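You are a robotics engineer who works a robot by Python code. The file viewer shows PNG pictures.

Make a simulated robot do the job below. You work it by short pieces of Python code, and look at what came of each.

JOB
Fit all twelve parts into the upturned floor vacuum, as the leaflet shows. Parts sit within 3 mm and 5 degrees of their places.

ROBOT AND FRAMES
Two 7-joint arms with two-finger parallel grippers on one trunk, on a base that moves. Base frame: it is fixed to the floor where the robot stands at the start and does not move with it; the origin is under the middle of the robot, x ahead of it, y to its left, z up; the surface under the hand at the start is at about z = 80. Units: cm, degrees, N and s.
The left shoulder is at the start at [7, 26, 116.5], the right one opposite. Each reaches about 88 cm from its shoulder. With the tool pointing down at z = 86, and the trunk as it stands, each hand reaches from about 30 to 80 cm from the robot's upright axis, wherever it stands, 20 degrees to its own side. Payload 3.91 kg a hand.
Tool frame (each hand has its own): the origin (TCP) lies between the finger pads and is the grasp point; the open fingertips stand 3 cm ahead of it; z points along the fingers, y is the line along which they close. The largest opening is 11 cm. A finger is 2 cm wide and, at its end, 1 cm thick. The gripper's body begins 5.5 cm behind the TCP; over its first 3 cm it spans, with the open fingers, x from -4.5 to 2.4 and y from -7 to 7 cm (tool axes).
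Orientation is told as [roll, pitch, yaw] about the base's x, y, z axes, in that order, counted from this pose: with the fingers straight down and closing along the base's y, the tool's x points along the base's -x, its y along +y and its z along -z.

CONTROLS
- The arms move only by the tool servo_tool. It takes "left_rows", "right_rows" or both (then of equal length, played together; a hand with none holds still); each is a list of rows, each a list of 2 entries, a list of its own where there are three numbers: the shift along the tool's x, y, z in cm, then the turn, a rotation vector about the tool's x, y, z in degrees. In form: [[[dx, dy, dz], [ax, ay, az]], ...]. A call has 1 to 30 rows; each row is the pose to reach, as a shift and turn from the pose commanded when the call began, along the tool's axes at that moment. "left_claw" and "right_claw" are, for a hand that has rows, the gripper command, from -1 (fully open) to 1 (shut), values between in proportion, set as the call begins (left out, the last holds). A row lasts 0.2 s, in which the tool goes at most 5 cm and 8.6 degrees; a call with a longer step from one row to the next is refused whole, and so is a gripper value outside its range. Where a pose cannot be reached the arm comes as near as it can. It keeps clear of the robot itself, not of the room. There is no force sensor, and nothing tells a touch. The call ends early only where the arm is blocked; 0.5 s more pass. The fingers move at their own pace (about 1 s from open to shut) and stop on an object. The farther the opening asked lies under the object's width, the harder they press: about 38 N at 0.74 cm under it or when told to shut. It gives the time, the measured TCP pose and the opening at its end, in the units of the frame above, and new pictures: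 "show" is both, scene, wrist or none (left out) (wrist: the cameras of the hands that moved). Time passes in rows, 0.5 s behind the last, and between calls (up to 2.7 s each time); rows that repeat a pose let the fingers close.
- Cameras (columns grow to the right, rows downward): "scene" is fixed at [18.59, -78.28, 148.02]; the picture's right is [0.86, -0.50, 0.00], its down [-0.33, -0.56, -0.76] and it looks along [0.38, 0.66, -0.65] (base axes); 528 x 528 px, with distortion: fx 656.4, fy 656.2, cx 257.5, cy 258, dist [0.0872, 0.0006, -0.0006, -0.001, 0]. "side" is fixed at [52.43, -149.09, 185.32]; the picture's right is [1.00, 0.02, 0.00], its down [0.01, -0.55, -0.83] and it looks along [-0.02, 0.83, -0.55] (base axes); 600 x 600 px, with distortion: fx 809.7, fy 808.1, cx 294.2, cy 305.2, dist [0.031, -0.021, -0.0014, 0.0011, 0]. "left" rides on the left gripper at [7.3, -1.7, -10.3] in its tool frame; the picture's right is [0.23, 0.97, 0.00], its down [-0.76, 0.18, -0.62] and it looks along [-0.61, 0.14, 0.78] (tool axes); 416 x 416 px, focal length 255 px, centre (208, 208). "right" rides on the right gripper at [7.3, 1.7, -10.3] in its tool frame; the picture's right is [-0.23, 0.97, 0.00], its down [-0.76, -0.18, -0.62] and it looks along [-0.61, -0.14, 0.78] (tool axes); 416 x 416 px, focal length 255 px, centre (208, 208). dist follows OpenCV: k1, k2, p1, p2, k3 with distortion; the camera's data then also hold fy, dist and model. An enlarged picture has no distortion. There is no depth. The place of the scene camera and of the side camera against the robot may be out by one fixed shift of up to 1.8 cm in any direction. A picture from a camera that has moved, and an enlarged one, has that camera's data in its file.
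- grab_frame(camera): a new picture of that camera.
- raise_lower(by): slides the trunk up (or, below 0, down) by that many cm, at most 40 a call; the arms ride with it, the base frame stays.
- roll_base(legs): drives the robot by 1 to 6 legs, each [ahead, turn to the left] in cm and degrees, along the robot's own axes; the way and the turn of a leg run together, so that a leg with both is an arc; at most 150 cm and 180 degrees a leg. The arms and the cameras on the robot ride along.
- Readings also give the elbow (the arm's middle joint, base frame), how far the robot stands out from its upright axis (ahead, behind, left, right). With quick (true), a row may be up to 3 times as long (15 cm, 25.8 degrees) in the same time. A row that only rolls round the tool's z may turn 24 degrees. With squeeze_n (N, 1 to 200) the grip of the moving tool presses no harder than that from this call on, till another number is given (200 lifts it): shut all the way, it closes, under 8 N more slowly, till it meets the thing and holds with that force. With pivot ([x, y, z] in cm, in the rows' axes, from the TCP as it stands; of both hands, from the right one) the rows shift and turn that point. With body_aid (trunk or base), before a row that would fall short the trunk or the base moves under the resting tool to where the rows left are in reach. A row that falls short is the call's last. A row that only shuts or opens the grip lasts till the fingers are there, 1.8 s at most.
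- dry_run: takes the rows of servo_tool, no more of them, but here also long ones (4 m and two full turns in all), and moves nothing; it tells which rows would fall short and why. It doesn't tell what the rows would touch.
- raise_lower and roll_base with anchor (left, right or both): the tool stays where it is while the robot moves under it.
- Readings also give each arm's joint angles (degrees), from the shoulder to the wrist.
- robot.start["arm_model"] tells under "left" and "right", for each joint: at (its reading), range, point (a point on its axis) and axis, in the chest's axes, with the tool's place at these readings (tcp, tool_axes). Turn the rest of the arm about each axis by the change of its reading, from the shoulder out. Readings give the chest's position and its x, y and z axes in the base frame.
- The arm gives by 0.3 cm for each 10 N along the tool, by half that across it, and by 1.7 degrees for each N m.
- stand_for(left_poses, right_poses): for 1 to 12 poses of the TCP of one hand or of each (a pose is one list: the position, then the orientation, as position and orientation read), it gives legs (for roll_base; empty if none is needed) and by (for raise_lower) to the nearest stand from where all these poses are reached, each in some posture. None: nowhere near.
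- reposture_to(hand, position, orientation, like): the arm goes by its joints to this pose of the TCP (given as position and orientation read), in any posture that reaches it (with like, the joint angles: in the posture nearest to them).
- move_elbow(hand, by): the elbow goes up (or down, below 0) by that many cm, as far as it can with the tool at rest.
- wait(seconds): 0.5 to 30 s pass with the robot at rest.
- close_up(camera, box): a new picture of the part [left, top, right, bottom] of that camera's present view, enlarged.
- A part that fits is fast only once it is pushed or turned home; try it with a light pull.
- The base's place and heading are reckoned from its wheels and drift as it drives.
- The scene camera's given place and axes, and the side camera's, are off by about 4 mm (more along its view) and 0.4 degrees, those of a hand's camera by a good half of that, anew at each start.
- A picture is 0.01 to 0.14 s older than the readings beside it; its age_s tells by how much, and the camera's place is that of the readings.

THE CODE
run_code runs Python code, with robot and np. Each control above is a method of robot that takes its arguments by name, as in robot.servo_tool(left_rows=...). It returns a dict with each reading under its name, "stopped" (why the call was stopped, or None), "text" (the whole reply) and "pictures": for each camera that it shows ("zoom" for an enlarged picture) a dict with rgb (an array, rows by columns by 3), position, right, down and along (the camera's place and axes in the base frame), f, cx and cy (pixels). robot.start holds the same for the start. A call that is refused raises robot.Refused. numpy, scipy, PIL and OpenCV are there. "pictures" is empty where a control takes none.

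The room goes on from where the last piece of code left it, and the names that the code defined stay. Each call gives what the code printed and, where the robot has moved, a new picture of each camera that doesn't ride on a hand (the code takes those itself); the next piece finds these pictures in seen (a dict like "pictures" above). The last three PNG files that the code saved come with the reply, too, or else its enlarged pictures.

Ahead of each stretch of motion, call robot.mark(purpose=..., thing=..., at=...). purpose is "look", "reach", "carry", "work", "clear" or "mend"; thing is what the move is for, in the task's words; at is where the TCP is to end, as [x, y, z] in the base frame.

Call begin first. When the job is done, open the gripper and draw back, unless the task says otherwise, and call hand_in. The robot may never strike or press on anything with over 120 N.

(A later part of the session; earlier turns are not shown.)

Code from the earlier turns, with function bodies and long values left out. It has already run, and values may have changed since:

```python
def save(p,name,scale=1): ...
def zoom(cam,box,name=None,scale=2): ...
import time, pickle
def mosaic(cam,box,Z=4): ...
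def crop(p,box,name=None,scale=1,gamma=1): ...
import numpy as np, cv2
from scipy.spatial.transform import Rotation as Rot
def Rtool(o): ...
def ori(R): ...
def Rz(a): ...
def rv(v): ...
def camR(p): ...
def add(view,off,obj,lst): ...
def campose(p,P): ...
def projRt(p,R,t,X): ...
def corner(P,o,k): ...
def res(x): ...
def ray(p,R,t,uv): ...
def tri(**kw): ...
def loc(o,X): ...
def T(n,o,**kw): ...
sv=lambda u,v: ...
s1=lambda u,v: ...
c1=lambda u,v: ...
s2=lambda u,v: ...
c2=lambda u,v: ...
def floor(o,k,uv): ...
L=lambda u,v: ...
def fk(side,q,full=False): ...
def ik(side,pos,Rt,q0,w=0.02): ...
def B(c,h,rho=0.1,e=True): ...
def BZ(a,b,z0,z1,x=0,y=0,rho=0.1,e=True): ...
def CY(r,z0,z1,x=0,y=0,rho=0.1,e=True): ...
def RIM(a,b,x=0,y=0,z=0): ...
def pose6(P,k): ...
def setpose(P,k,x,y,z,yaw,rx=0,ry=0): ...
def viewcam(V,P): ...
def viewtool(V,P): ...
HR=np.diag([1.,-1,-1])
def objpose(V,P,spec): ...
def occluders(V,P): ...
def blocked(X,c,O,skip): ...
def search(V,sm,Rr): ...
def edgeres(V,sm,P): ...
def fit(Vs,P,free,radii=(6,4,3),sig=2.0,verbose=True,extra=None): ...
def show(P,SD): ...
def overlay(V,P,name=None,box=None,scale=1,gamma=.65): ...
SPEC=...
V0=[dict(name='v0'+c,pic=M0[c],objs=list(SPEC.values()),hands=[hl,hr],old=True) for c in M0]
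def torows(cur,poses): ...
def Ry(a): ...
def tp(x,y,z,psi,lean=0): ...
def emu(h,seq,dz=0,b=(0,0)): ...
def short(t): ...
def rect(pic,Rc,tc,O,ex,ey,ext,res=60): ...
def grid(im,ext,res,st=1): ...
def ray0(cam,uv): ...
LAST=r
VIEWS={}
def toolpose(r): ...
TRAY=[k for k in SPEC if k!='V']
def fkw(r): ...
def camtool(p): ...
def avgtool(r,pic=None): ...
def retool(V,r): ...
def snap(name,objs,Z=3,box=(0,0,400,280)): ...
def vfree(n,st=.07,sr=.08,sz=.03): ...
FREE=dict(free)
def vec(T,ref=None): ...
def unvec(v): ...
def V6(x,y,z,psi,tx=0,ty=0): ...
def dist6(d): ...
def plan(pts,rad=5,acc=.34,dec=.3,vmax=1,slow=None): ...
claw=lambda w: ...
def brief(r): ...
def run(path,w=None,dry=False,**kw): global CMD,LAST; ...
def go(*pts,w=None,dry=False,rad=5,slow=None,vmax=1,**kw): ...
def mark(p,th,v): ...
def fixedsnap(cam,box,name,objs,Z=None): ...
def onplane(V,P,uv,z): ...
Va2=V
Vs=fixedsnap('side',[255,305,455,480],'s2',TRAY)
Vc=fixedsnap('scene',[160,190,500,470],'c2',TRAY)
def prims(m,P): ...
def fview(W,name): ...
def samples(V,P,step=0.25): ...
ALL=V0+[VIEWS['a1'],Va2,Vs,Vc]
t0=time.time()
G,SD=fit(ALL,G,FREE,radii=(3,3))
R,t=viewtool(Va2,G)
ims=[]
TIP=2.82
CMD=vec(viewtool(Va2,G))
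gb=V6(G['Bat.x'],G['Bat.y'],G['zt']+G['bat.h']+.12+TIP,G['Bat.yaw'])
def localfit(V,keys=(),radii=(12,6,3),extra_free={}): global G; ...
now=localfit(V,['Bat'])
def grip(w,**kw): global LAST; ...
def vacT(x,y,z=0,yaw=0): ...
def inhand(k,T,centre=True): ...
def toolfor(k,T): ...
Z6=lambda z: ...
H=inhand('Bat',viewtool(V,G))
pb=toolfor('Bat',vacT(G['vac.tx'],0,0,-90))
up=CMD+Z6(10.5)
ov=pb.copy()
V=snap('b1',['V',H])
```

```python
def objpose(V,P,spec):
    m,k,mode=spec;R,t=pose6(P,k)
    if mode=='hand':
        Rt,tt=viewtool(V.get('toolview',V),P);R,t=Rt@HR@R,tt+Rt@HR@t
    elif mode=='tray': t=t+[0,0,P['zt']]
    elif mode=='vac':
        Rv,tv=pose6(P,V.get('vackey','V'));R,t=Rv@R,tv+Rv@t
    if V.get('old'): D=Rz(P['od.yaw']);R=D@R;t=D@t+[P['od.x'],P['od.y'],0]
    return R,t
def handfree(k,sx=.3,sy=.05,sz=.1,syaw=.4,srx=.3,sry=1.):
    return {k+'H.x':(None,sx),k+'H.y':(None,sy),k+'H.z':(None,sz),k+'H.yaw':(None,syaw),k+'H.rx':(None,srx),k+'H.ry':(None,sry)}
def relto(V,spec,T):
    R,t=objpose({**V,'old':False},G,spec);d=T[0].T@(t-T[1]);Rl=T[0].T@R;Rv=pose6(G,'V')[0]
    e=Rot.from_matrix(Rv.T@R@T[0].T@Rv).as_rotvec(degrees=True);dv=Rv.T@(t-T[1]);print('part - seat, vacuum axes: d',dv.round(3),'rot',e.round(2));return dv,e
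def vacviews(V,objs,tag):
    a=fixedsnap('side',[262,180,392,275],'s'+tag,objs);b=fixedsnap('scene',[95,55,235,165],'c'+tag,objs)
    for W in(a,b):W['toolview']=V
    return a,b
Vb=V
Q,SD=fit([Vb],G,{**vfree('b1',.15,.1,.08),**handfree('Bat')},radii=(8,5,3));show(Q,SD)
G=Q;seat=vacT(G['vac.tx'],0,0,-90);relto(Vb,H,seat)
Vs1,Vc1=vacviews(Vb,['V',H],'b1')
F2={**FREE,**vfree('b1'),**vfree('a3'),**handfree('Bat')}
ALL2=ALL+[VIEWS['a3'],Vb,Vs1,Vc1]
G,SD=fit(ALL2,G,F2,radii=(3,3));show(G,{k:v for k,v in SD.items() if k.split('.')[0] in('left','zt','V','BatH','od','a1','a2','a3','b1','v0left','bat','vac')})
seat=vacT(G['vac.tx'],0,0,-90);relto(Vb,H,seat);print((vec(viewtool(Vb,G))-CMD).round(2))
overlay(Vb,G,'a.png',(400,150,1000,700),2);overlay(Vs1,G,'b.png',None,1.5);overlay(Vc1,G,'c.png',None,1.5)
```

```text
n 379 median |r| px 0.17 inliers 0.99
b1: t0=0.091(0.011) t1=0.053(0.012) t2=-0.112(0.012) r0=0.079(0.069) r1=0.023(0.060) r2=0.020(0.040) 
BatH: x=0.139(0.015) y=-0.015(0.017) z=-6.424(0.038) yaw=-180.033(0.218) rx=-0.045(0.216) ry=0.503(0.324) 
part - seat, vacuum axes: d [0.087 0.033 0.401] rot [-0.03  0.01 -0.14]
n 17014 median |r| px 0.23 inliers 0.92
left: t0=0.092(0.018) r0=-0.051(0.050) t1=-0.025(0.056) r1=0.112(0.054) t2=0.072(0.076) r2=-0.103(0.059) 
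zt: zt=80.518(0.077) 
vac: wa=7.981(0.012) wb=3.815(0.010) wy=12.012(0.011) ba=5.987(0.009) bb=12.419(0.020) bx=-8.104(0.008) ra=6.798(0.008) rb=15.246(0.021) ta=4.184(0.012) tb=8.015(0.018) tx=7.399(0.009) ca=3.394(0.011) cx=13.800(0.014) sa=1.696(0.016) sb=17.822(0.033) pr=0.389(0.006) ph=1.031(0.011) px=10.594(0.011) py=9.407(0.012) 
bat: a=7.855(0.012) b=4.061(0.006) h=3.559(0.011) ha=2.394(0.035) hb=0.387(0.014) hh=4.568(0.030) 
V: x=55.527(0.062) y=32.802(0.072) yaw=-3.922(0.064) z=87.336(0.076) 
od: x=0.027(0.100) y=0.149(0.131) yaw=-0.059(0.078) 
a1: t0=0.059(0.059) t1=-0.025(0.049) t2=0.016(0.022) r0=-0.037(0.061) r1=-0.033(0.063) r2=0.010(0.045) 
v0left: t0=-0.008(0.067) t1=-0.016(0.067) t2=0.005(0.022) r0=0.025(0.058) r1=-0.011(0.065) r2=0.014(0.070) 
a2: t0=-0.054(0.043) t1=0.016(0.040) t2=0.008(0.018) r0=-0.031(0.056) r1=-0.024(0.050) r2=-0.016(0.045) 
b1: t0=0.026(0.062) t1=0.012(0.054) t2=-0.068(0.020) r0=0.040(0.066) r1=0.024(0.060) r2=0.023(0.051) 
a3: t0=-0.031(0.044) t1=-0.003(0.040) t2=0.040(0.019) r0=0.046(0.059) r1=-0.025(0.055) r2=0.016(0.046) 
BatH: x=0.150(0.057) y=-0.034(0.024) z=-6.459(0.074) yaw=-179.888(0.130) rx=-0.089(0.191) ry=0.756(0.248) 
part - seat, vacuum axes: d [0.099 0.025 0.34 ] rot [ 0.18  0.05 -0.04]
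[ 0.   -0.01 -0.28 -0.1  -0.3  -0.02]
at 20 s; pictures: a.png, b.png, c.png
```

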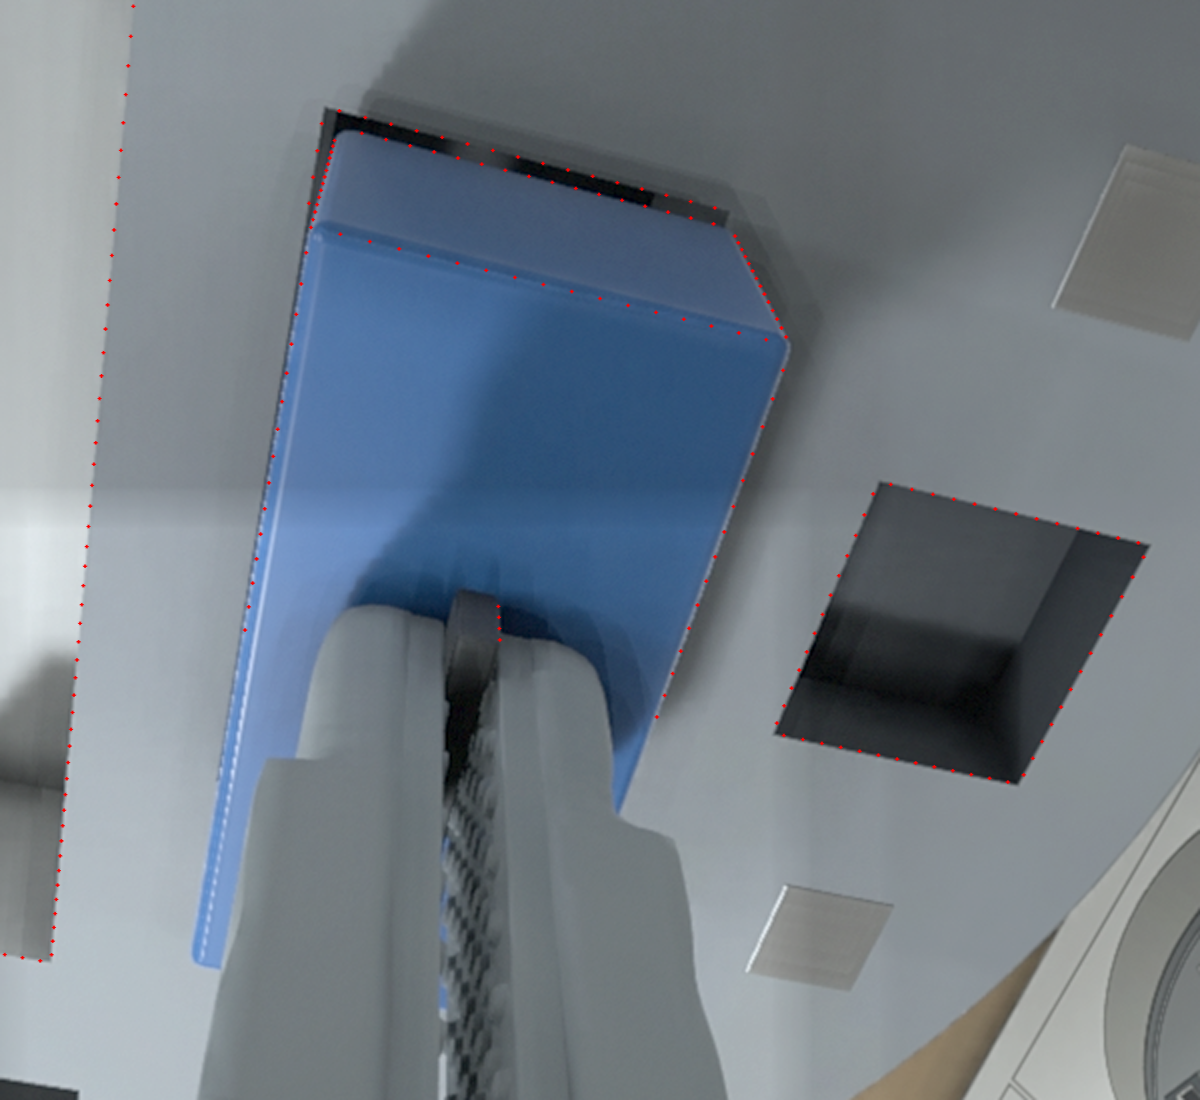

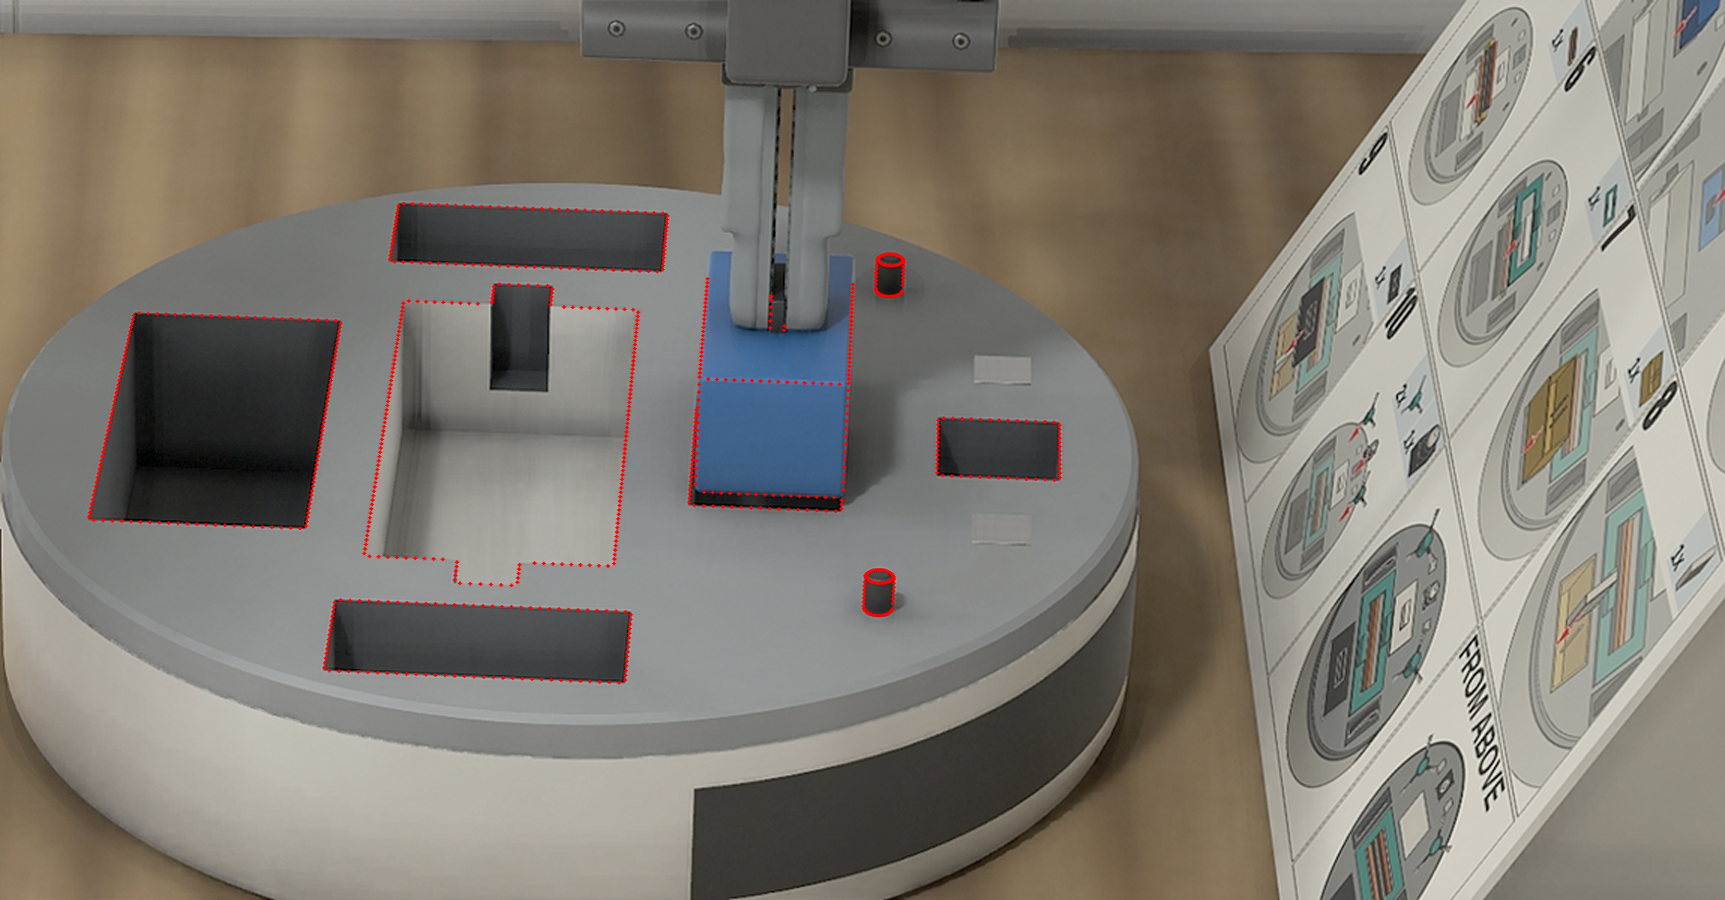

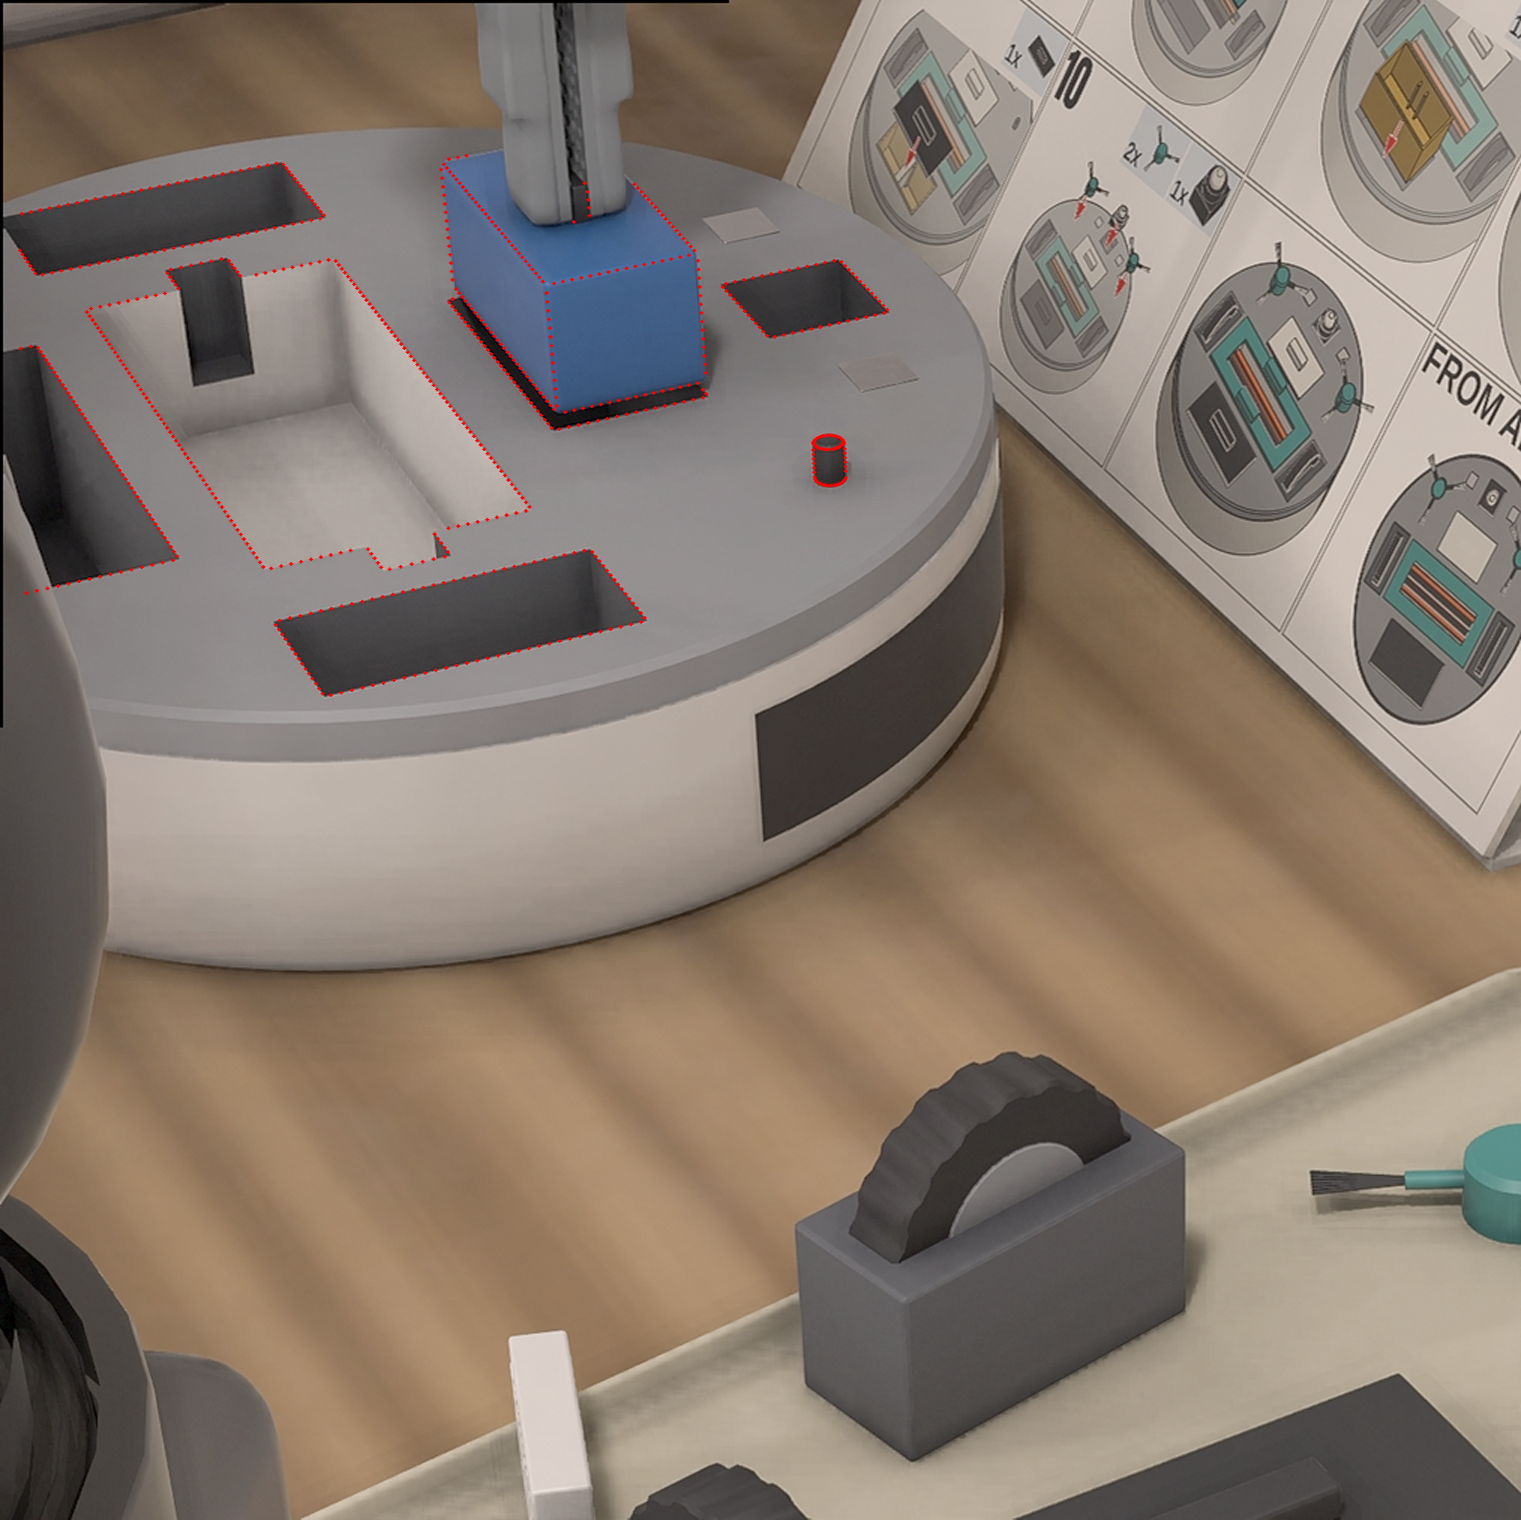

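```python
def delta(V,k,seat):
    now=vec(viewtool(V,G));d=toolfor(k,seat)-now;d[3]=(d[3]+180)%360-180;return d
def lower(d,depth,rows=(.12,.4,.75,1.)):
    """take the sideways correction first, then go down till the part's underside is depth under the seat plane"""
    base=CMD+d*[1,1,0,1,1,1];dz=d[2]-depth
    return run([base]+[base+Z6(dz*f) for f in rows])
d=delta(Vb,'Bat',seat);print(d.round(2))
lower(d,.9)
def check(name,k,seat,objs,zmin=None,hf={}):
    global G
    V=snap(name,objs+[(SPEC[k][0],k+'H','hand')]);V['zmin']={k+'H':G['V.z']+.03 if zmin is None else zmin}
    G,SD=fit([V],G,{**vfree(name,.15,.1,.08),**handfree(k,**{**dict(sx=.1,sy=.04,sz=.06,syaw=.3,srx=.3,sry=.5),**hf})},radii=(8,5,3));show(G,SD)
    relto(V,V['objs'][-1],seat);print('actual-cmd',(vec(viewtool(V,G),CMD[3])-CMD).round(2));return V
V=check('b2','Bat',seat,['V']);overlay(V,G,'a.png',(400,150,1000,700),1.5)
```

```text
[-0.1   0.   -0.34  0.04 -0.18 -0.04]
t 21.4 pos [62.99, 32.0, 93.04] ori [0.1, -0.4, -94.0] grip 0.34 q [90.2, 104.0, -132.2, 75.5, -48.8, 10.1, 10.2] elbow [43.95, 29.9, 134.08] chest z 136.37 
   reading-cmd [ 0.11 -0.21 -0.13 -0.07  0.01 -0.01] 5 rows
n 305 median |r| px 0.18 inliers 0.99
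b2: t0=-0.059(0.009) t1=0.039(0.011) t2=-0.059(0.011) r0=-0.012(0.078) r1=-0.008(0.059) r2=-0.006(0.041) 
BatH: x=0.145(0.022) y=-0.036(0.016) z=-6.446(0.036) yaw=-179.831(0.200) rx=-0.180(0.236) ry=0.636(0.369) 
part - seat, vacuum axes: d [ 0.016 -0.051 -0.823] rot [0.18 0.14 0.09]
actual-cmd [ 0.02 -0.09 -0.22 -0.07  0.    0.01]
at 21 s; pictures: scene, side, a.png
```

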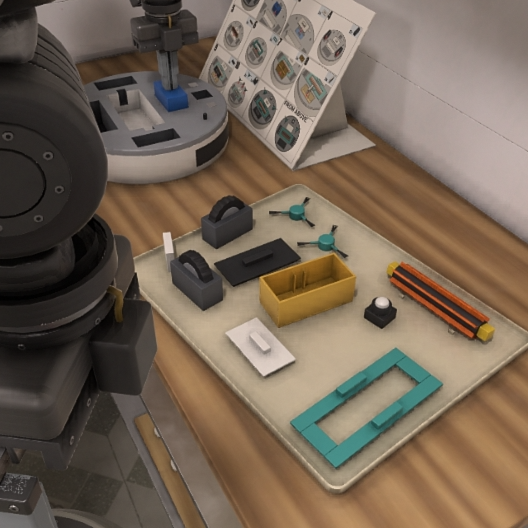

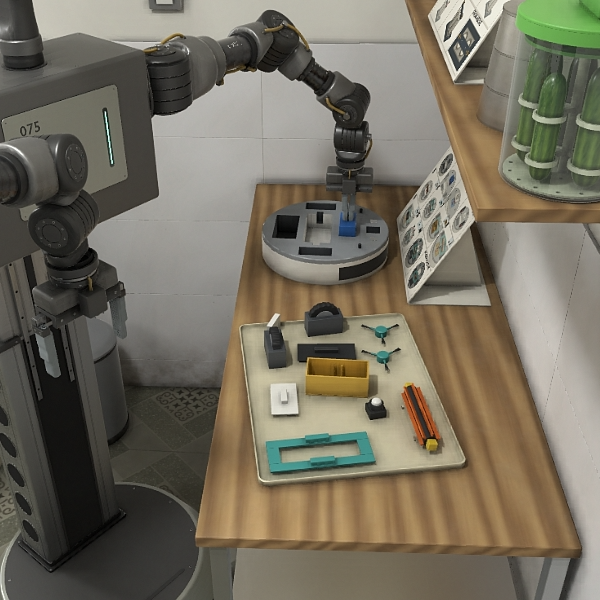

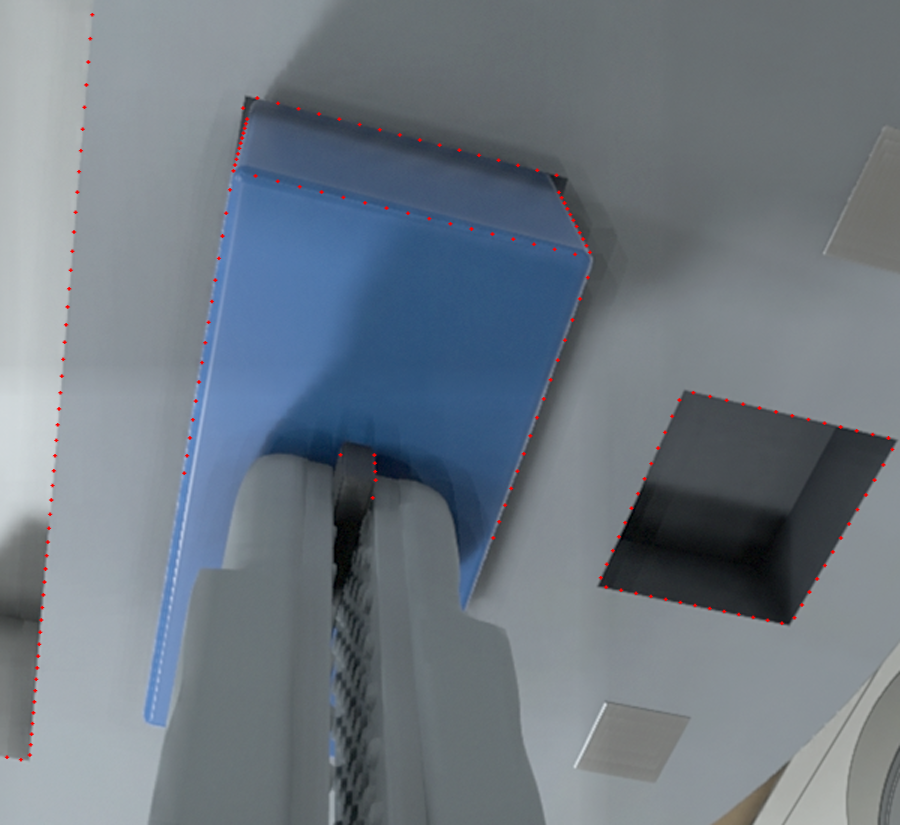

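```python
d=delta(V,'Bat',seat);print(d.round(2))
mark('work','battery',CMD+Z6(d[2]-4.75))
tgt=CMD+d*[1,1,0,0,0,0]+Z6(d[2]-4.75-.6)
go(tgt,slow=(1.2,.5),vmax=.35)
V=check('b3','Bat',seat,['V'],zmin=80,hf=dict(sz=.15));overlay(V,G,'a.png',(400,150,1000,700),1.5)
```

```text
[-0.03  0.07  0.82 -0.09 -0.19 -0.12]
t 22.9 pos [63.04, 32.18, 89.07] ori [0.2, -0.5, -94.0] grip 0.34 q [81.9, 94.5, -146.8, 71.8, -26.0, 17.6, 22.7] elbow [48.62, 27.13, 134.19] chest z 136.51 
   reading-cmd [ 0.18 -0.14  0.37 -0.08 -0.06 -0.15] 6 rows
n 175 median |r| px 0.23 inliers 0.99
b3: t0=-0.076(0.005) t1=-0.043(0.007) t2=-0.012(0.010) r0=0.015(0.093) r1=0.025(0.066) r2=0.033(0.056) 
BatH: x=0.144(0.065) y=-0.034(0.019) z=-6.560(0.050) yaw=-179.923(0.245) rx=-0.190(0.274) ry=0.615(0.470) 
part - seat, vacuum axes: d [ 0.066 -0.029 -4.891] rot [0.15 0.01 0.02]
actual-cmd [ 0.08 -0.14  0.35 -0.04 -0.02 -0.13]
at 23 s; pictures: scene, side, a.png
```

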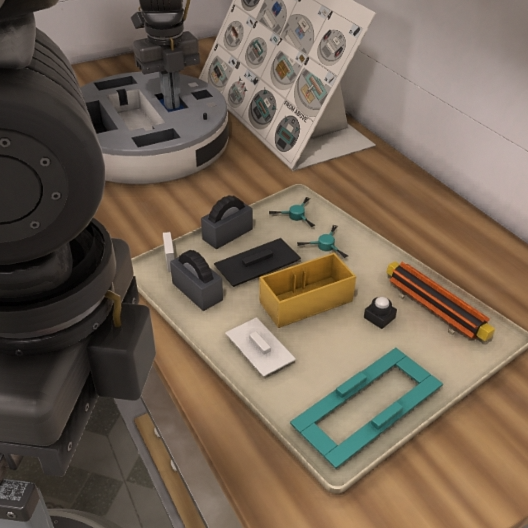

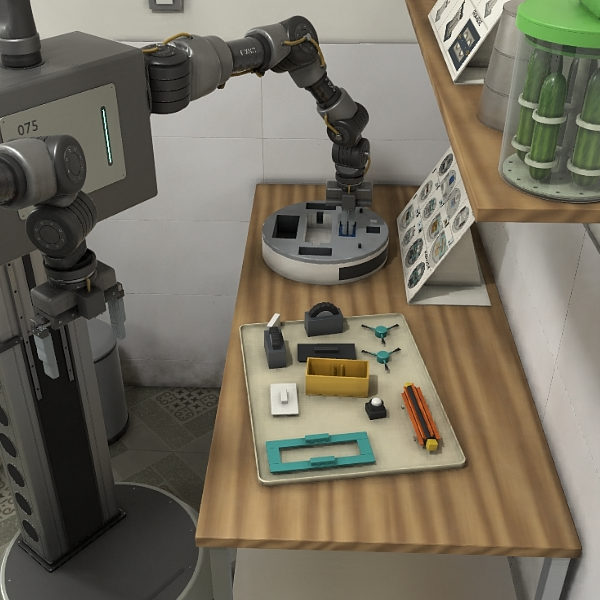

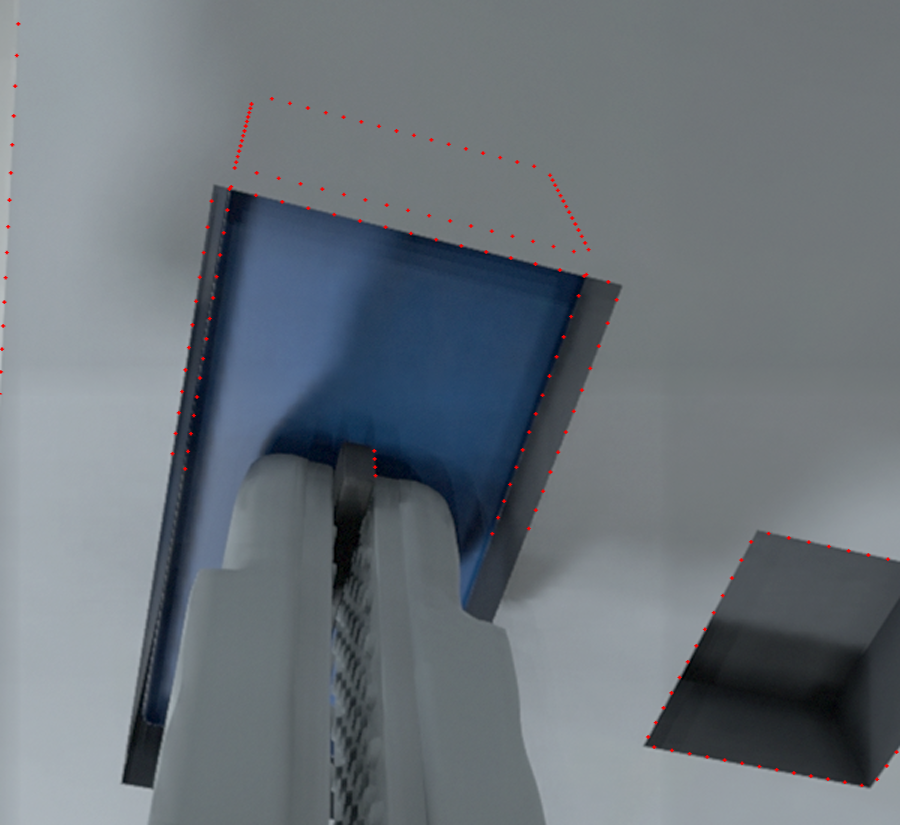

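```python
zp=vec(viewtool(V,G))[2]
mark('work','battery',CMD+Z6(.57))
run([CMD+Z6(.5),CMD+Z6(.57+.33)])
V=check('b4','Bat',seat,['V'],zmin=86.5,hf=dict(sz=.01));print('rise',round(vec(viewtool(V,G))[2]-zp,3));overlay(V,G,'a.png',(400,150,1000,700),1.5)
```

```text
t 24.0 pos [63.04, 32.12, 89.36] ori [0.0, -0.7, -93.9] grip 0.34 q [82.0, 95.8, -144.0, 72.7, -29.0, 16.7, 21.0] elbow [48.03, 27.04, 134.46] chest z 136.59 
   reading-cmd [ 0.2  -0.18 -0.21 -0.02 -0.25  0.07] 2 rows
n 153 median |r| px 0.15 inliers 1.0
b4: t0=-0.069(0.005) t1=0.015(0.007) t2=-0.060(0.009) r0=0.019(0.093) r1=-0.015(0.060) r2=-0.022(0.055) 
BatH: x=0.148(0.086) y=-0.036(0.030) z=-6.560(0.010) yaw=-179.925(0.299) rx=-0.199(0.280) ry=0.606(0.491) 
part - seat, vacuum axes: d [ 0.061 -0.05  -4.639] rot [-0.05  0.19  0.04]
actual-cmd [ 0.09 -0.14 -0.29 -0.02 -0.2   0.06]
rise 0.253
at 24 s; pictures: scene, side, a.png
```

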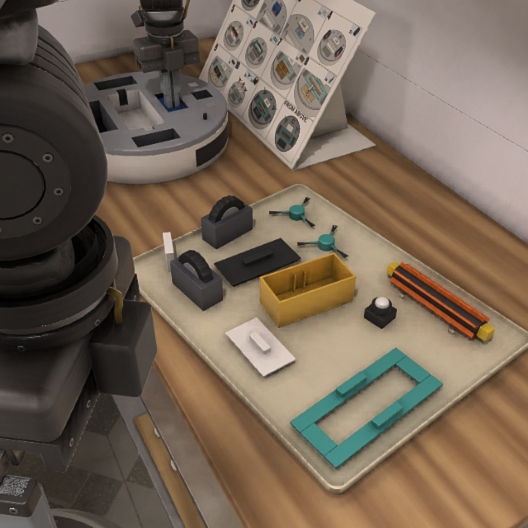

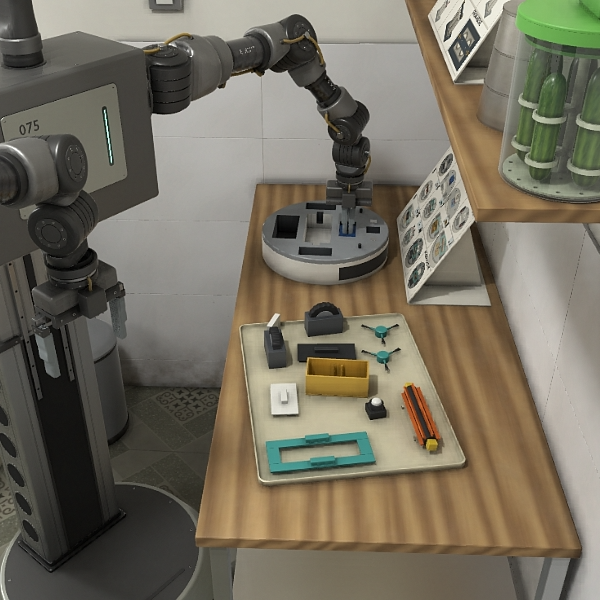

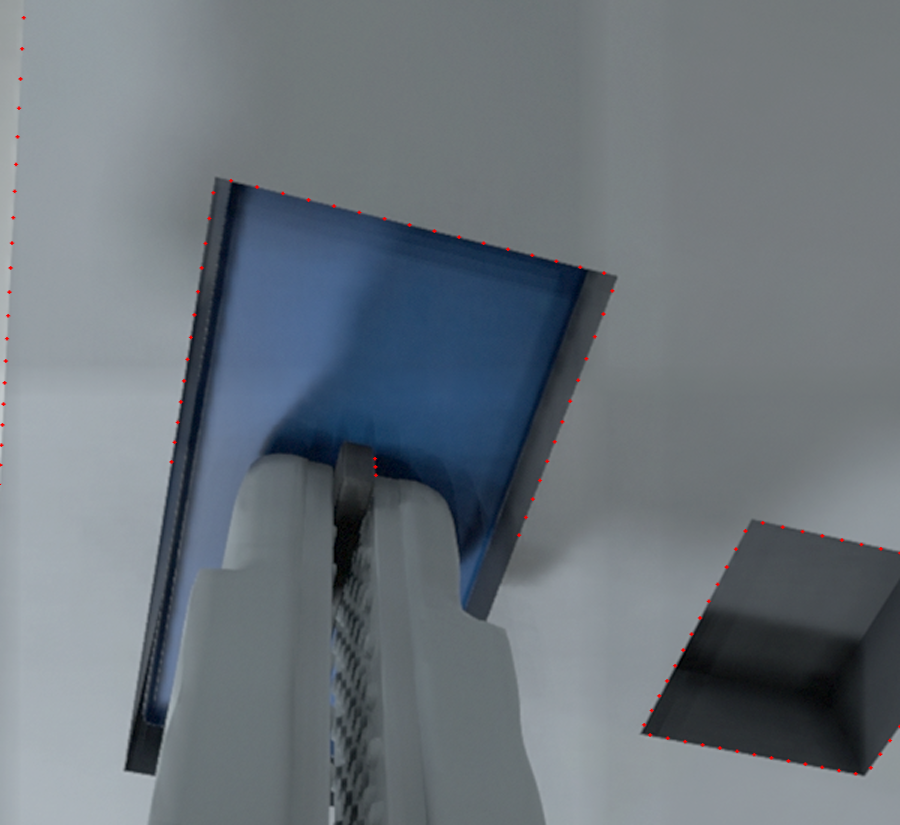

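```python
mark('work','battery',CMD+Z6(-.3))
c0=CMD.copy()
run([c0+Z6(-.5),c0+Z6(-1.1),c0+Z6(-1.65)])
G['BatH.z']=-6.45
V=check('b5','Bat',seat,['V'],zmin=86.5,hf=dict(sz=.01));print('rise',round(vec(viewtool(V,G))[2]-zp,3));overlay(V,G,'a.png',(400,150,1000,700),1.5)
```

```text
t 25.0 pos [62.94, 32.06, 89.05] ori [0.6, -0.7, -94.1] grip 0.34 q [77.8, 93.4, -145.5, 71.1, -22.8, 18.8, 24.6] elbow [49.35, 26.45, 134.2] chest z 136.72 
   reading-cmd [ 0.09 -0.24  1.18 -0.11 -0.27 -0.53] 3 rows
n 149 median |r| px 0.2 inliers 1.0
b5: t0=-0.001(0.005) t1=0.067(0.007) t2=-0.053(0.010) r0=0.027(0.093) r1=0.010(0.063) r2=0.083(0.056) 
BatH: x=0.135(0.081) y=-0.038(0.027) z=-6.450(0.010) yaw=-179.927(0.299) rx=-0.213(0.273) ry=0.633(0.487) 
part - seat, vacuum axes: d [ 0.089 -0.043 -4.788] rot [ 0.01 -0.33  0.06]
actual-cmd [ 0.06 -0.13  1.1  -0.01 -0.2  -0.48]
rise -0.007
at 25 s; pictures: scene, side, a.png
```

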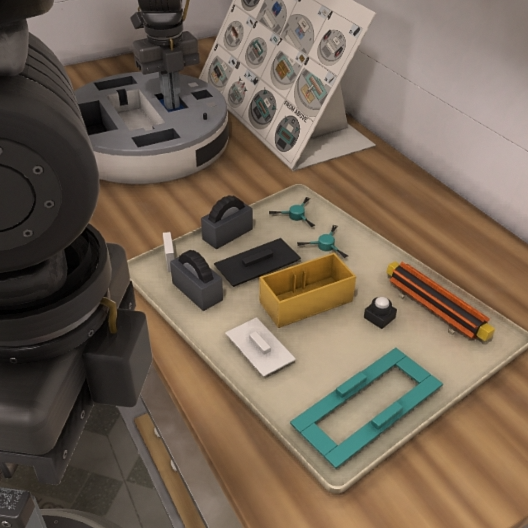

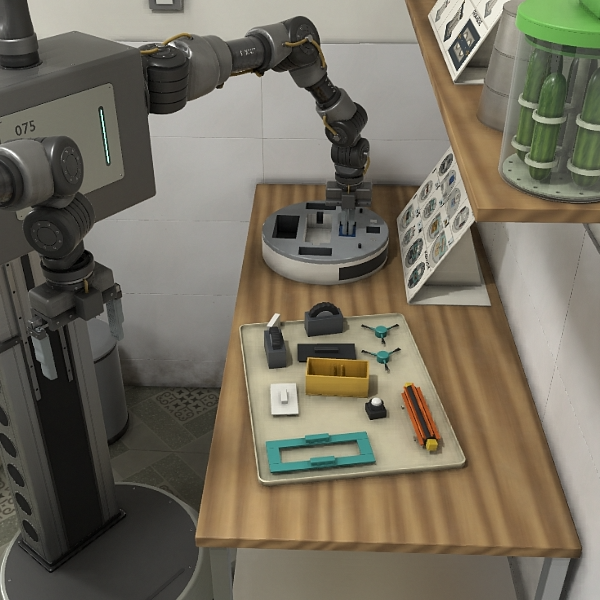

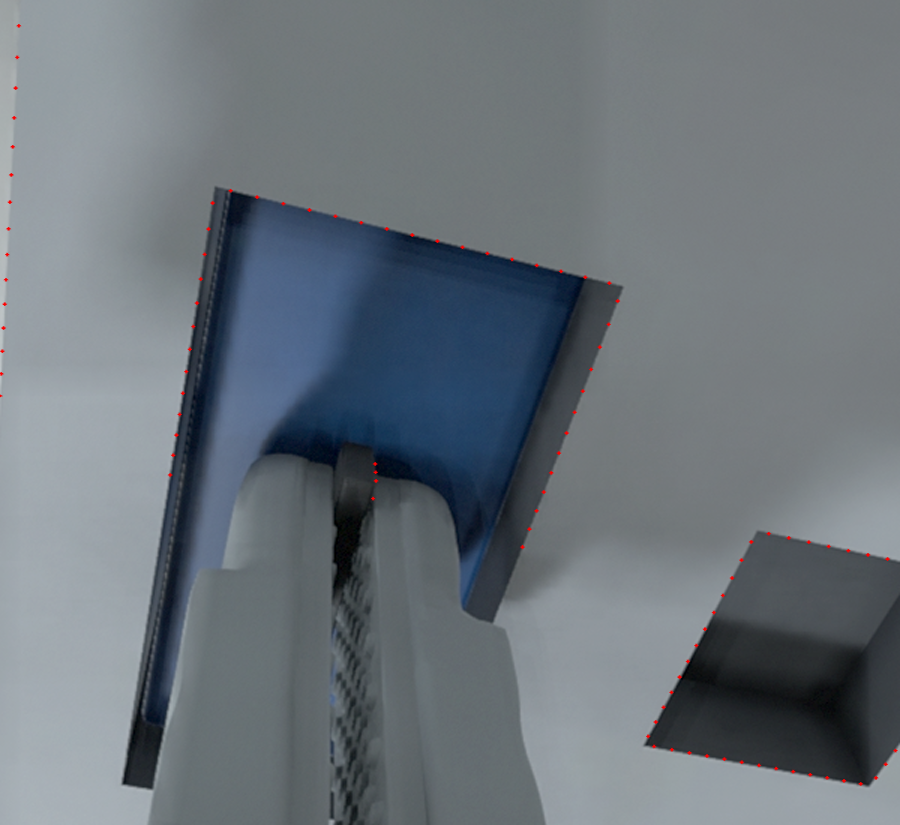

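```python
run([c0+Z6(-.9),c0+Z6(-.3),c0])
V=check('b6','Bat',seat,['V'],zmin=86.5,hf=dict(sz=.01));print('rise',round(vec(viewtool(V,G))[2]-zp,3))
```

```text
t 26.0 pos [62.93, 32.23, 89.37] ori [0.2, -0.6, -94.1] grip 0.34 q [76.8, 95.1, -141.2, 73.0, -26.3, 16.9, 22.6] elbow [48.65, 27.28, 134.74] chest z 136.91 
   reading-cmd [ 0.12 -0.15 -0.15 -0.16 -0.16 -0.16] 3 rows
n 159 median |r| px 0.19 inliers 1.0
b6: t0=-0.019(0.005) t1=0.054(0.007) t2=-0.069(0.009) r0=0.002(0.093) r1=0.084(0.060) r2=-0.005(0.054) 
BatH: x=0.123(0.080) y=-0.042(0.027) z=-6.450(0.010) yaw=-179.930(0.299) rx=-0.230(0.275) ry=0.661(0.487) 
part - seat, vacuum axes: d [-0.025 -0.021 -4.48 ] rot [ 0.11  0.12 -0.06]
actual-cmd [-0.01 -0.1  -0.25 -0.12 -0.09 -0.05]
rise 0.301
at 26 s; pictures: scene, side, 477_zoom.png, 478_zoom.png, 479_zoom.png
```

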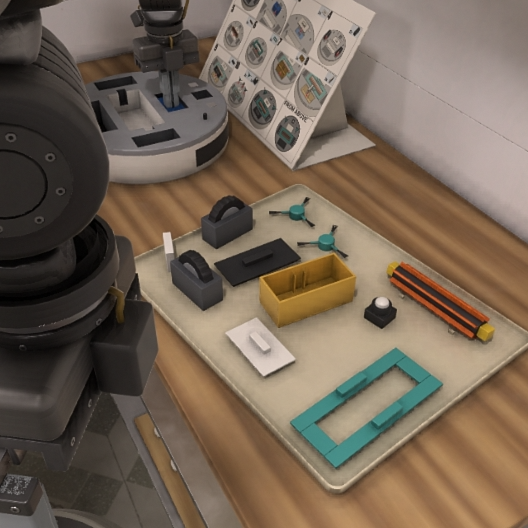

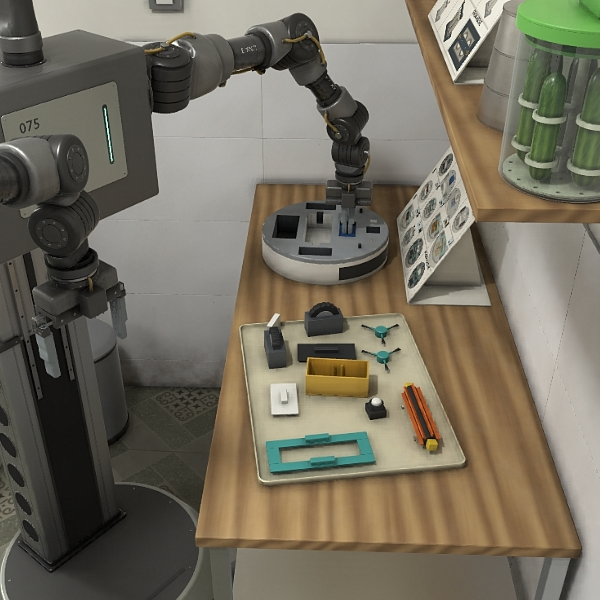

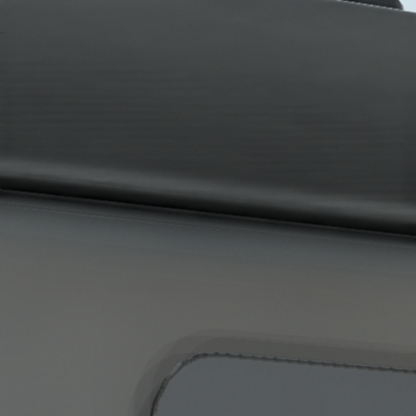

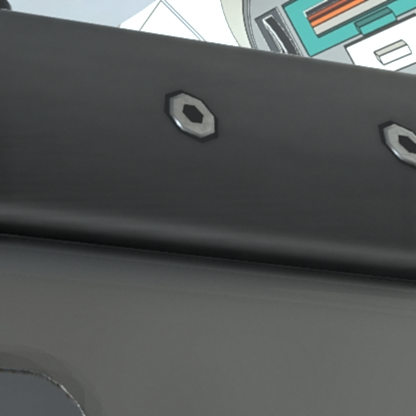

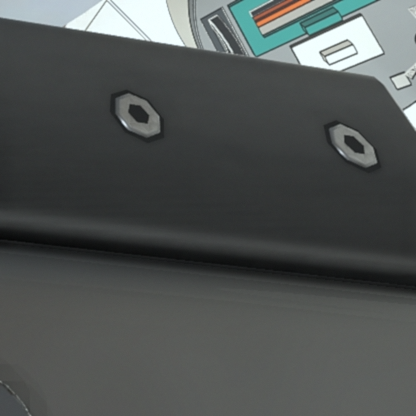

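```python
def snap(name,objs,Z=3,box=(0,0,395,268)):
    V=dict(name=name,pic=mosaic('left',list(box),Z),objs=[SPEC[o] if isinstance(o,str) else o for o in objs],r={k:v for k,v in LAST.items() if k!='pictures'})
    retool(V,LAST);V['hands']=[(V['tool'],LAST['left_grip_width'])];VIEWS[name]=V;return V
run([CMD+Z6(-.36)])
mark('clear','battery',CMD+Z6(6))
grip(1.7)
TRAY.remove('Bat')
def grasp(k,h,dpsi=0,dx=0):
    psi=(G[k+'.yaw']+dpsi+100+180)%360-180-100;p=np.array([G[k+'.x'],G[k+'.y'],0])+Rz(psi)@[dx,0,0]
    return V6(p[0],p[1],G['zt']+h+TIP,psi)
def at_z(v,z): v=np.array(v);v[2]=z;return v
gc=grasp('Cov',G['cov.h']+.1);print(gc.round(2))
mark('reach','battery cover',gc)
go(at_z(CMD,95),at_z(gc,94),gc+Z6(2.6),rad=(3,5))
V=snap('c1',TRAY);now=localfit(V,['Cov']);print('actual-cmd',(now-CMD).round(2));overlay(V,G,'a.png',None,.8)
```

```text
t 26.7 pos [62.88, 32.21, 89.06] ori [0.1, -0.7, -94.1] grip 0.34 q [76.4, 94.2, -142.6, 72.5, -24.5, 17.5, 23.7] elbow [48.83, 26.89, 134.51] chest z 136.92 
   reading-cmd [ 0.09 -0.16 -0.12 -0.18 -0.25 -0.06] 1 rows
t 27.5 pos [62.84, 32.16, 88.97] ori [0.1, -0.7, -94.0] grip 1.76 q [76.3, 94.3, -142.7, 72.5, -24.3, 17.5, 23.7] elbow [48.74, 27.17, 134.87] chest z 136.92 
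[ 48.43 -26.75  84.3  -86.08   0.     0.  ]
t 31.9 pos [48.5, -26.91, 86.76] ori [0.0, 0.0, -86.4] grip 1.76 q [68.5, 31.2, -111.8, 106.3, -62.6, -26.6, 114.8] elbow [60.94, -9.67, 123.69] chest z 137.16 
   reading-cmd [ 0.08 -0.14 -0.13 -0.34  0.02 -0.02] 20 rows
n 343 median |r| px 0.35 inliers 0.88
c1: t0=0.023(0.009) t1=0.025(0.007) t2=-0.050(0.015) r0=-0.003(0.072) r1=0.019(0.062) r2=0.004(0.046) 
Cov: x=48.434(0.011) y=-26.754(0.013) yaw=-86.124(0.187) 
actual-cmd [ 0.07 -0.13 -0.17 -0.34  0.05  0.  ]
at 32 s; pictures: scene, side, a.png
```

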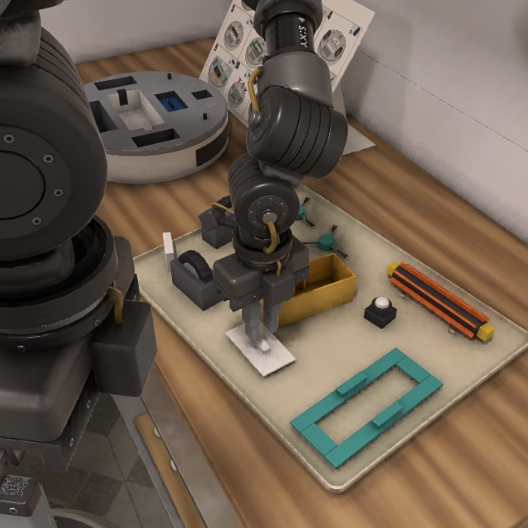

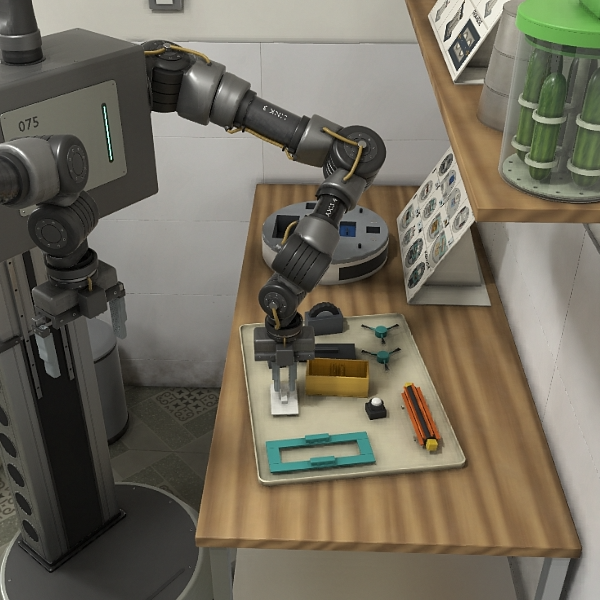

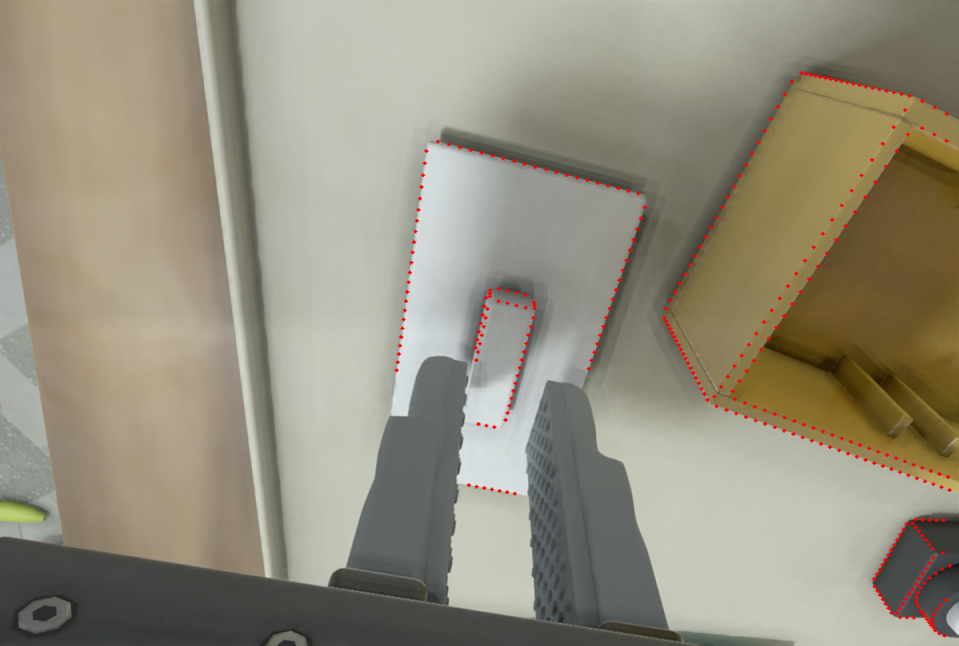

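```python
ERR=now-CMD
def pick(k,g,now,name,w=None,wshut=0,centre=True,**kw):
    """go down to grasp pose g, close, and return the held part's spec"""
    global G
    go(CMD+(g-now),w=w,vmax=.6)
    grip(wshut,**kw)
    V=snap(name,TRAY);a=localfit(V,[k],radii=(8,5,3));print('actual-cmd',(a-CMD).round(2),'actual-wanted',(a-g).round(2))
    return V,inhand(k,viewtool(V,G),centre=centre)
def hoverfit(k,tag,seat,objs,hf={},zmin=None,fixed=True):
    global G
    H=(SPEC[k][0],k+'H','hand');V=snap(tag,objs+[H]);Vs_=[V]+(list(vacviews(V,objs+[H],tag)) if fixed else [])
    if zmin is not None:
        for W in Vs_: W['zmin']={k+'H':zmin}
    if fixed:
        Q,SD=fit(Vs_[1:],G,{'V.x':(None,1),'V.y':(None,1),'V.yaw':(None,1)},radii=(8,4,3),verbose=False)
        mv=[Q['V.'+a]-G['V.'+a] for a in('x','y','yaw')];print('vacuum moved by',np.round(mv,2))
    G,SD=fit([V],G,{**vfree(tag,.2,.1,.1),**handfree(k,**hf)},radii=(14,8,5,3),verbose=False)
    relto(V,H,seat)
    if fixed: G,SD=fit(Vs_,G,{**vfree(tag,.2,.1,.1),**handfree(k,**hf)},radii=(5,3,3));show(G,SD);relto(V,H,seat)
    print('actual-cmd',(vec(viewtool(V,G),CMD[3])-CMD).round(2));return Vs_
def sheet(Vs_,name='a.png',box=(250,0,1050,800)):
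    ims=[overlay(Vs_[0],G,None,box,1)]+[overlay(W,G) for W in Vs_[1:]]
    h=800;ims=[cv2.resize(i,(int(i.shape[1]*h/i.shape[0]),h),interpolation=cv2.INTER_AREA) for i in ims[:2]];save(np.hstack(ims)[:,:1900],name)
gc=grasp('Cov',G['cov.h']+.1)
V,H=pick('Cov',gc,now,'c2',w=2.4)
TRAY.remove('Cov')
seat=vacT(G['vac.tx'],0,0,-90);pc=toolfor('Cov',seat)-ERR*[1,1,1,0,0,0]
mark('carry','battery cover',pc+Z6(-.6))
go(at_z(CMD,95),at_z(pc,94.5),pc+Z6(.5),rad=(5,3))
VS=hoverfit('Cov','c3',seat,['V']);sheet(VS)
```

```text
t 32.9 pos [48.49, -26.8, 84.42] ori [0.0, 0.0, -86.0] grip 2.43 q [65.7, 30.8, -112.1, 102.8, -59.8, -27.6, 111.7] elbow [60.75, -9.73, 122.18] chest z 137.16 
   reading-cmd [ 0.1  -0.13 -0.04 -0.22  0.07  0.01] 3 rows
t 33.7 pos [48.52, -26.78, 84.42] ori [-0.3, -0.5, -85.9] grip 1.08 q [65.6, 31.3, -112.0, 102.9, -59.2, -27.6, 111.1] elbow [60.4, -9.36, 122.05] chest z 137.16 
n 216 median |r| px 0.45 inliers 0.85
c2: t0=-0.050(0.011) t1=0.001(0.010) t2=-0.043(0.016) r0=0.019(0.084) r1=0.008(0.070) r2=0.004(0.082) 
Cov: x=48.434(0.016) y=-26.767(0.014) yaw=-86.037(0.258) 
actual-cmd [ 0.05 -0.03 -0.13 -0.14 -0.35  0.28] actual-wanted [-0.03  0.1   0.04  0.2  -0.4   0.27]
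in hand [-0.08 -0.04 -3.83] [  0.3    0.38 179.89]
t 38.2 pos [62.88, 32.5, 91.68] ori [-0.1, -0.5, -93.9] grip 1.08 q [62.6, 98.6, -121.6, 76.0, -32.5, 16.4, 19.9] elbow [47.32, 28.12, 135.95] chest z 136.1 
   reading-cmd [ 0.03 -0.06 -0.16 -0.02 -0.13  0.12] 20 rows
vacuum moved by [-0.    0.   -0.01]
part - seat, vacuum axes: d [-0.05   0.057  0.404] rot [-0.01  0.15 -0.17]
n 1743 median |r| px 0.13 inliers 0.98
c3: t0=0.002(0.008) t1=-0.044(0.013) t2=-0.134(0.011) r0=-0.008(0.089) r1=0.013(0.058) r2=-0.018(0.053) 
CovH: x=-0.080(0.012) y=-0.026(0.007) z=-3.816(0.016) yaw=179.861(0.128) rx=0.108(0.234) ry=0.434(0.216) 
part - seat, vacuum axes: d [-0.052  0.044  0.37 ] rot [-0.06  0.04 -0.23]
actual-cmd [ 0.01 -0.08 -0.31 -0.09 -0.1   0.16]
at 38 s; pictures: scene, side, a.png
```

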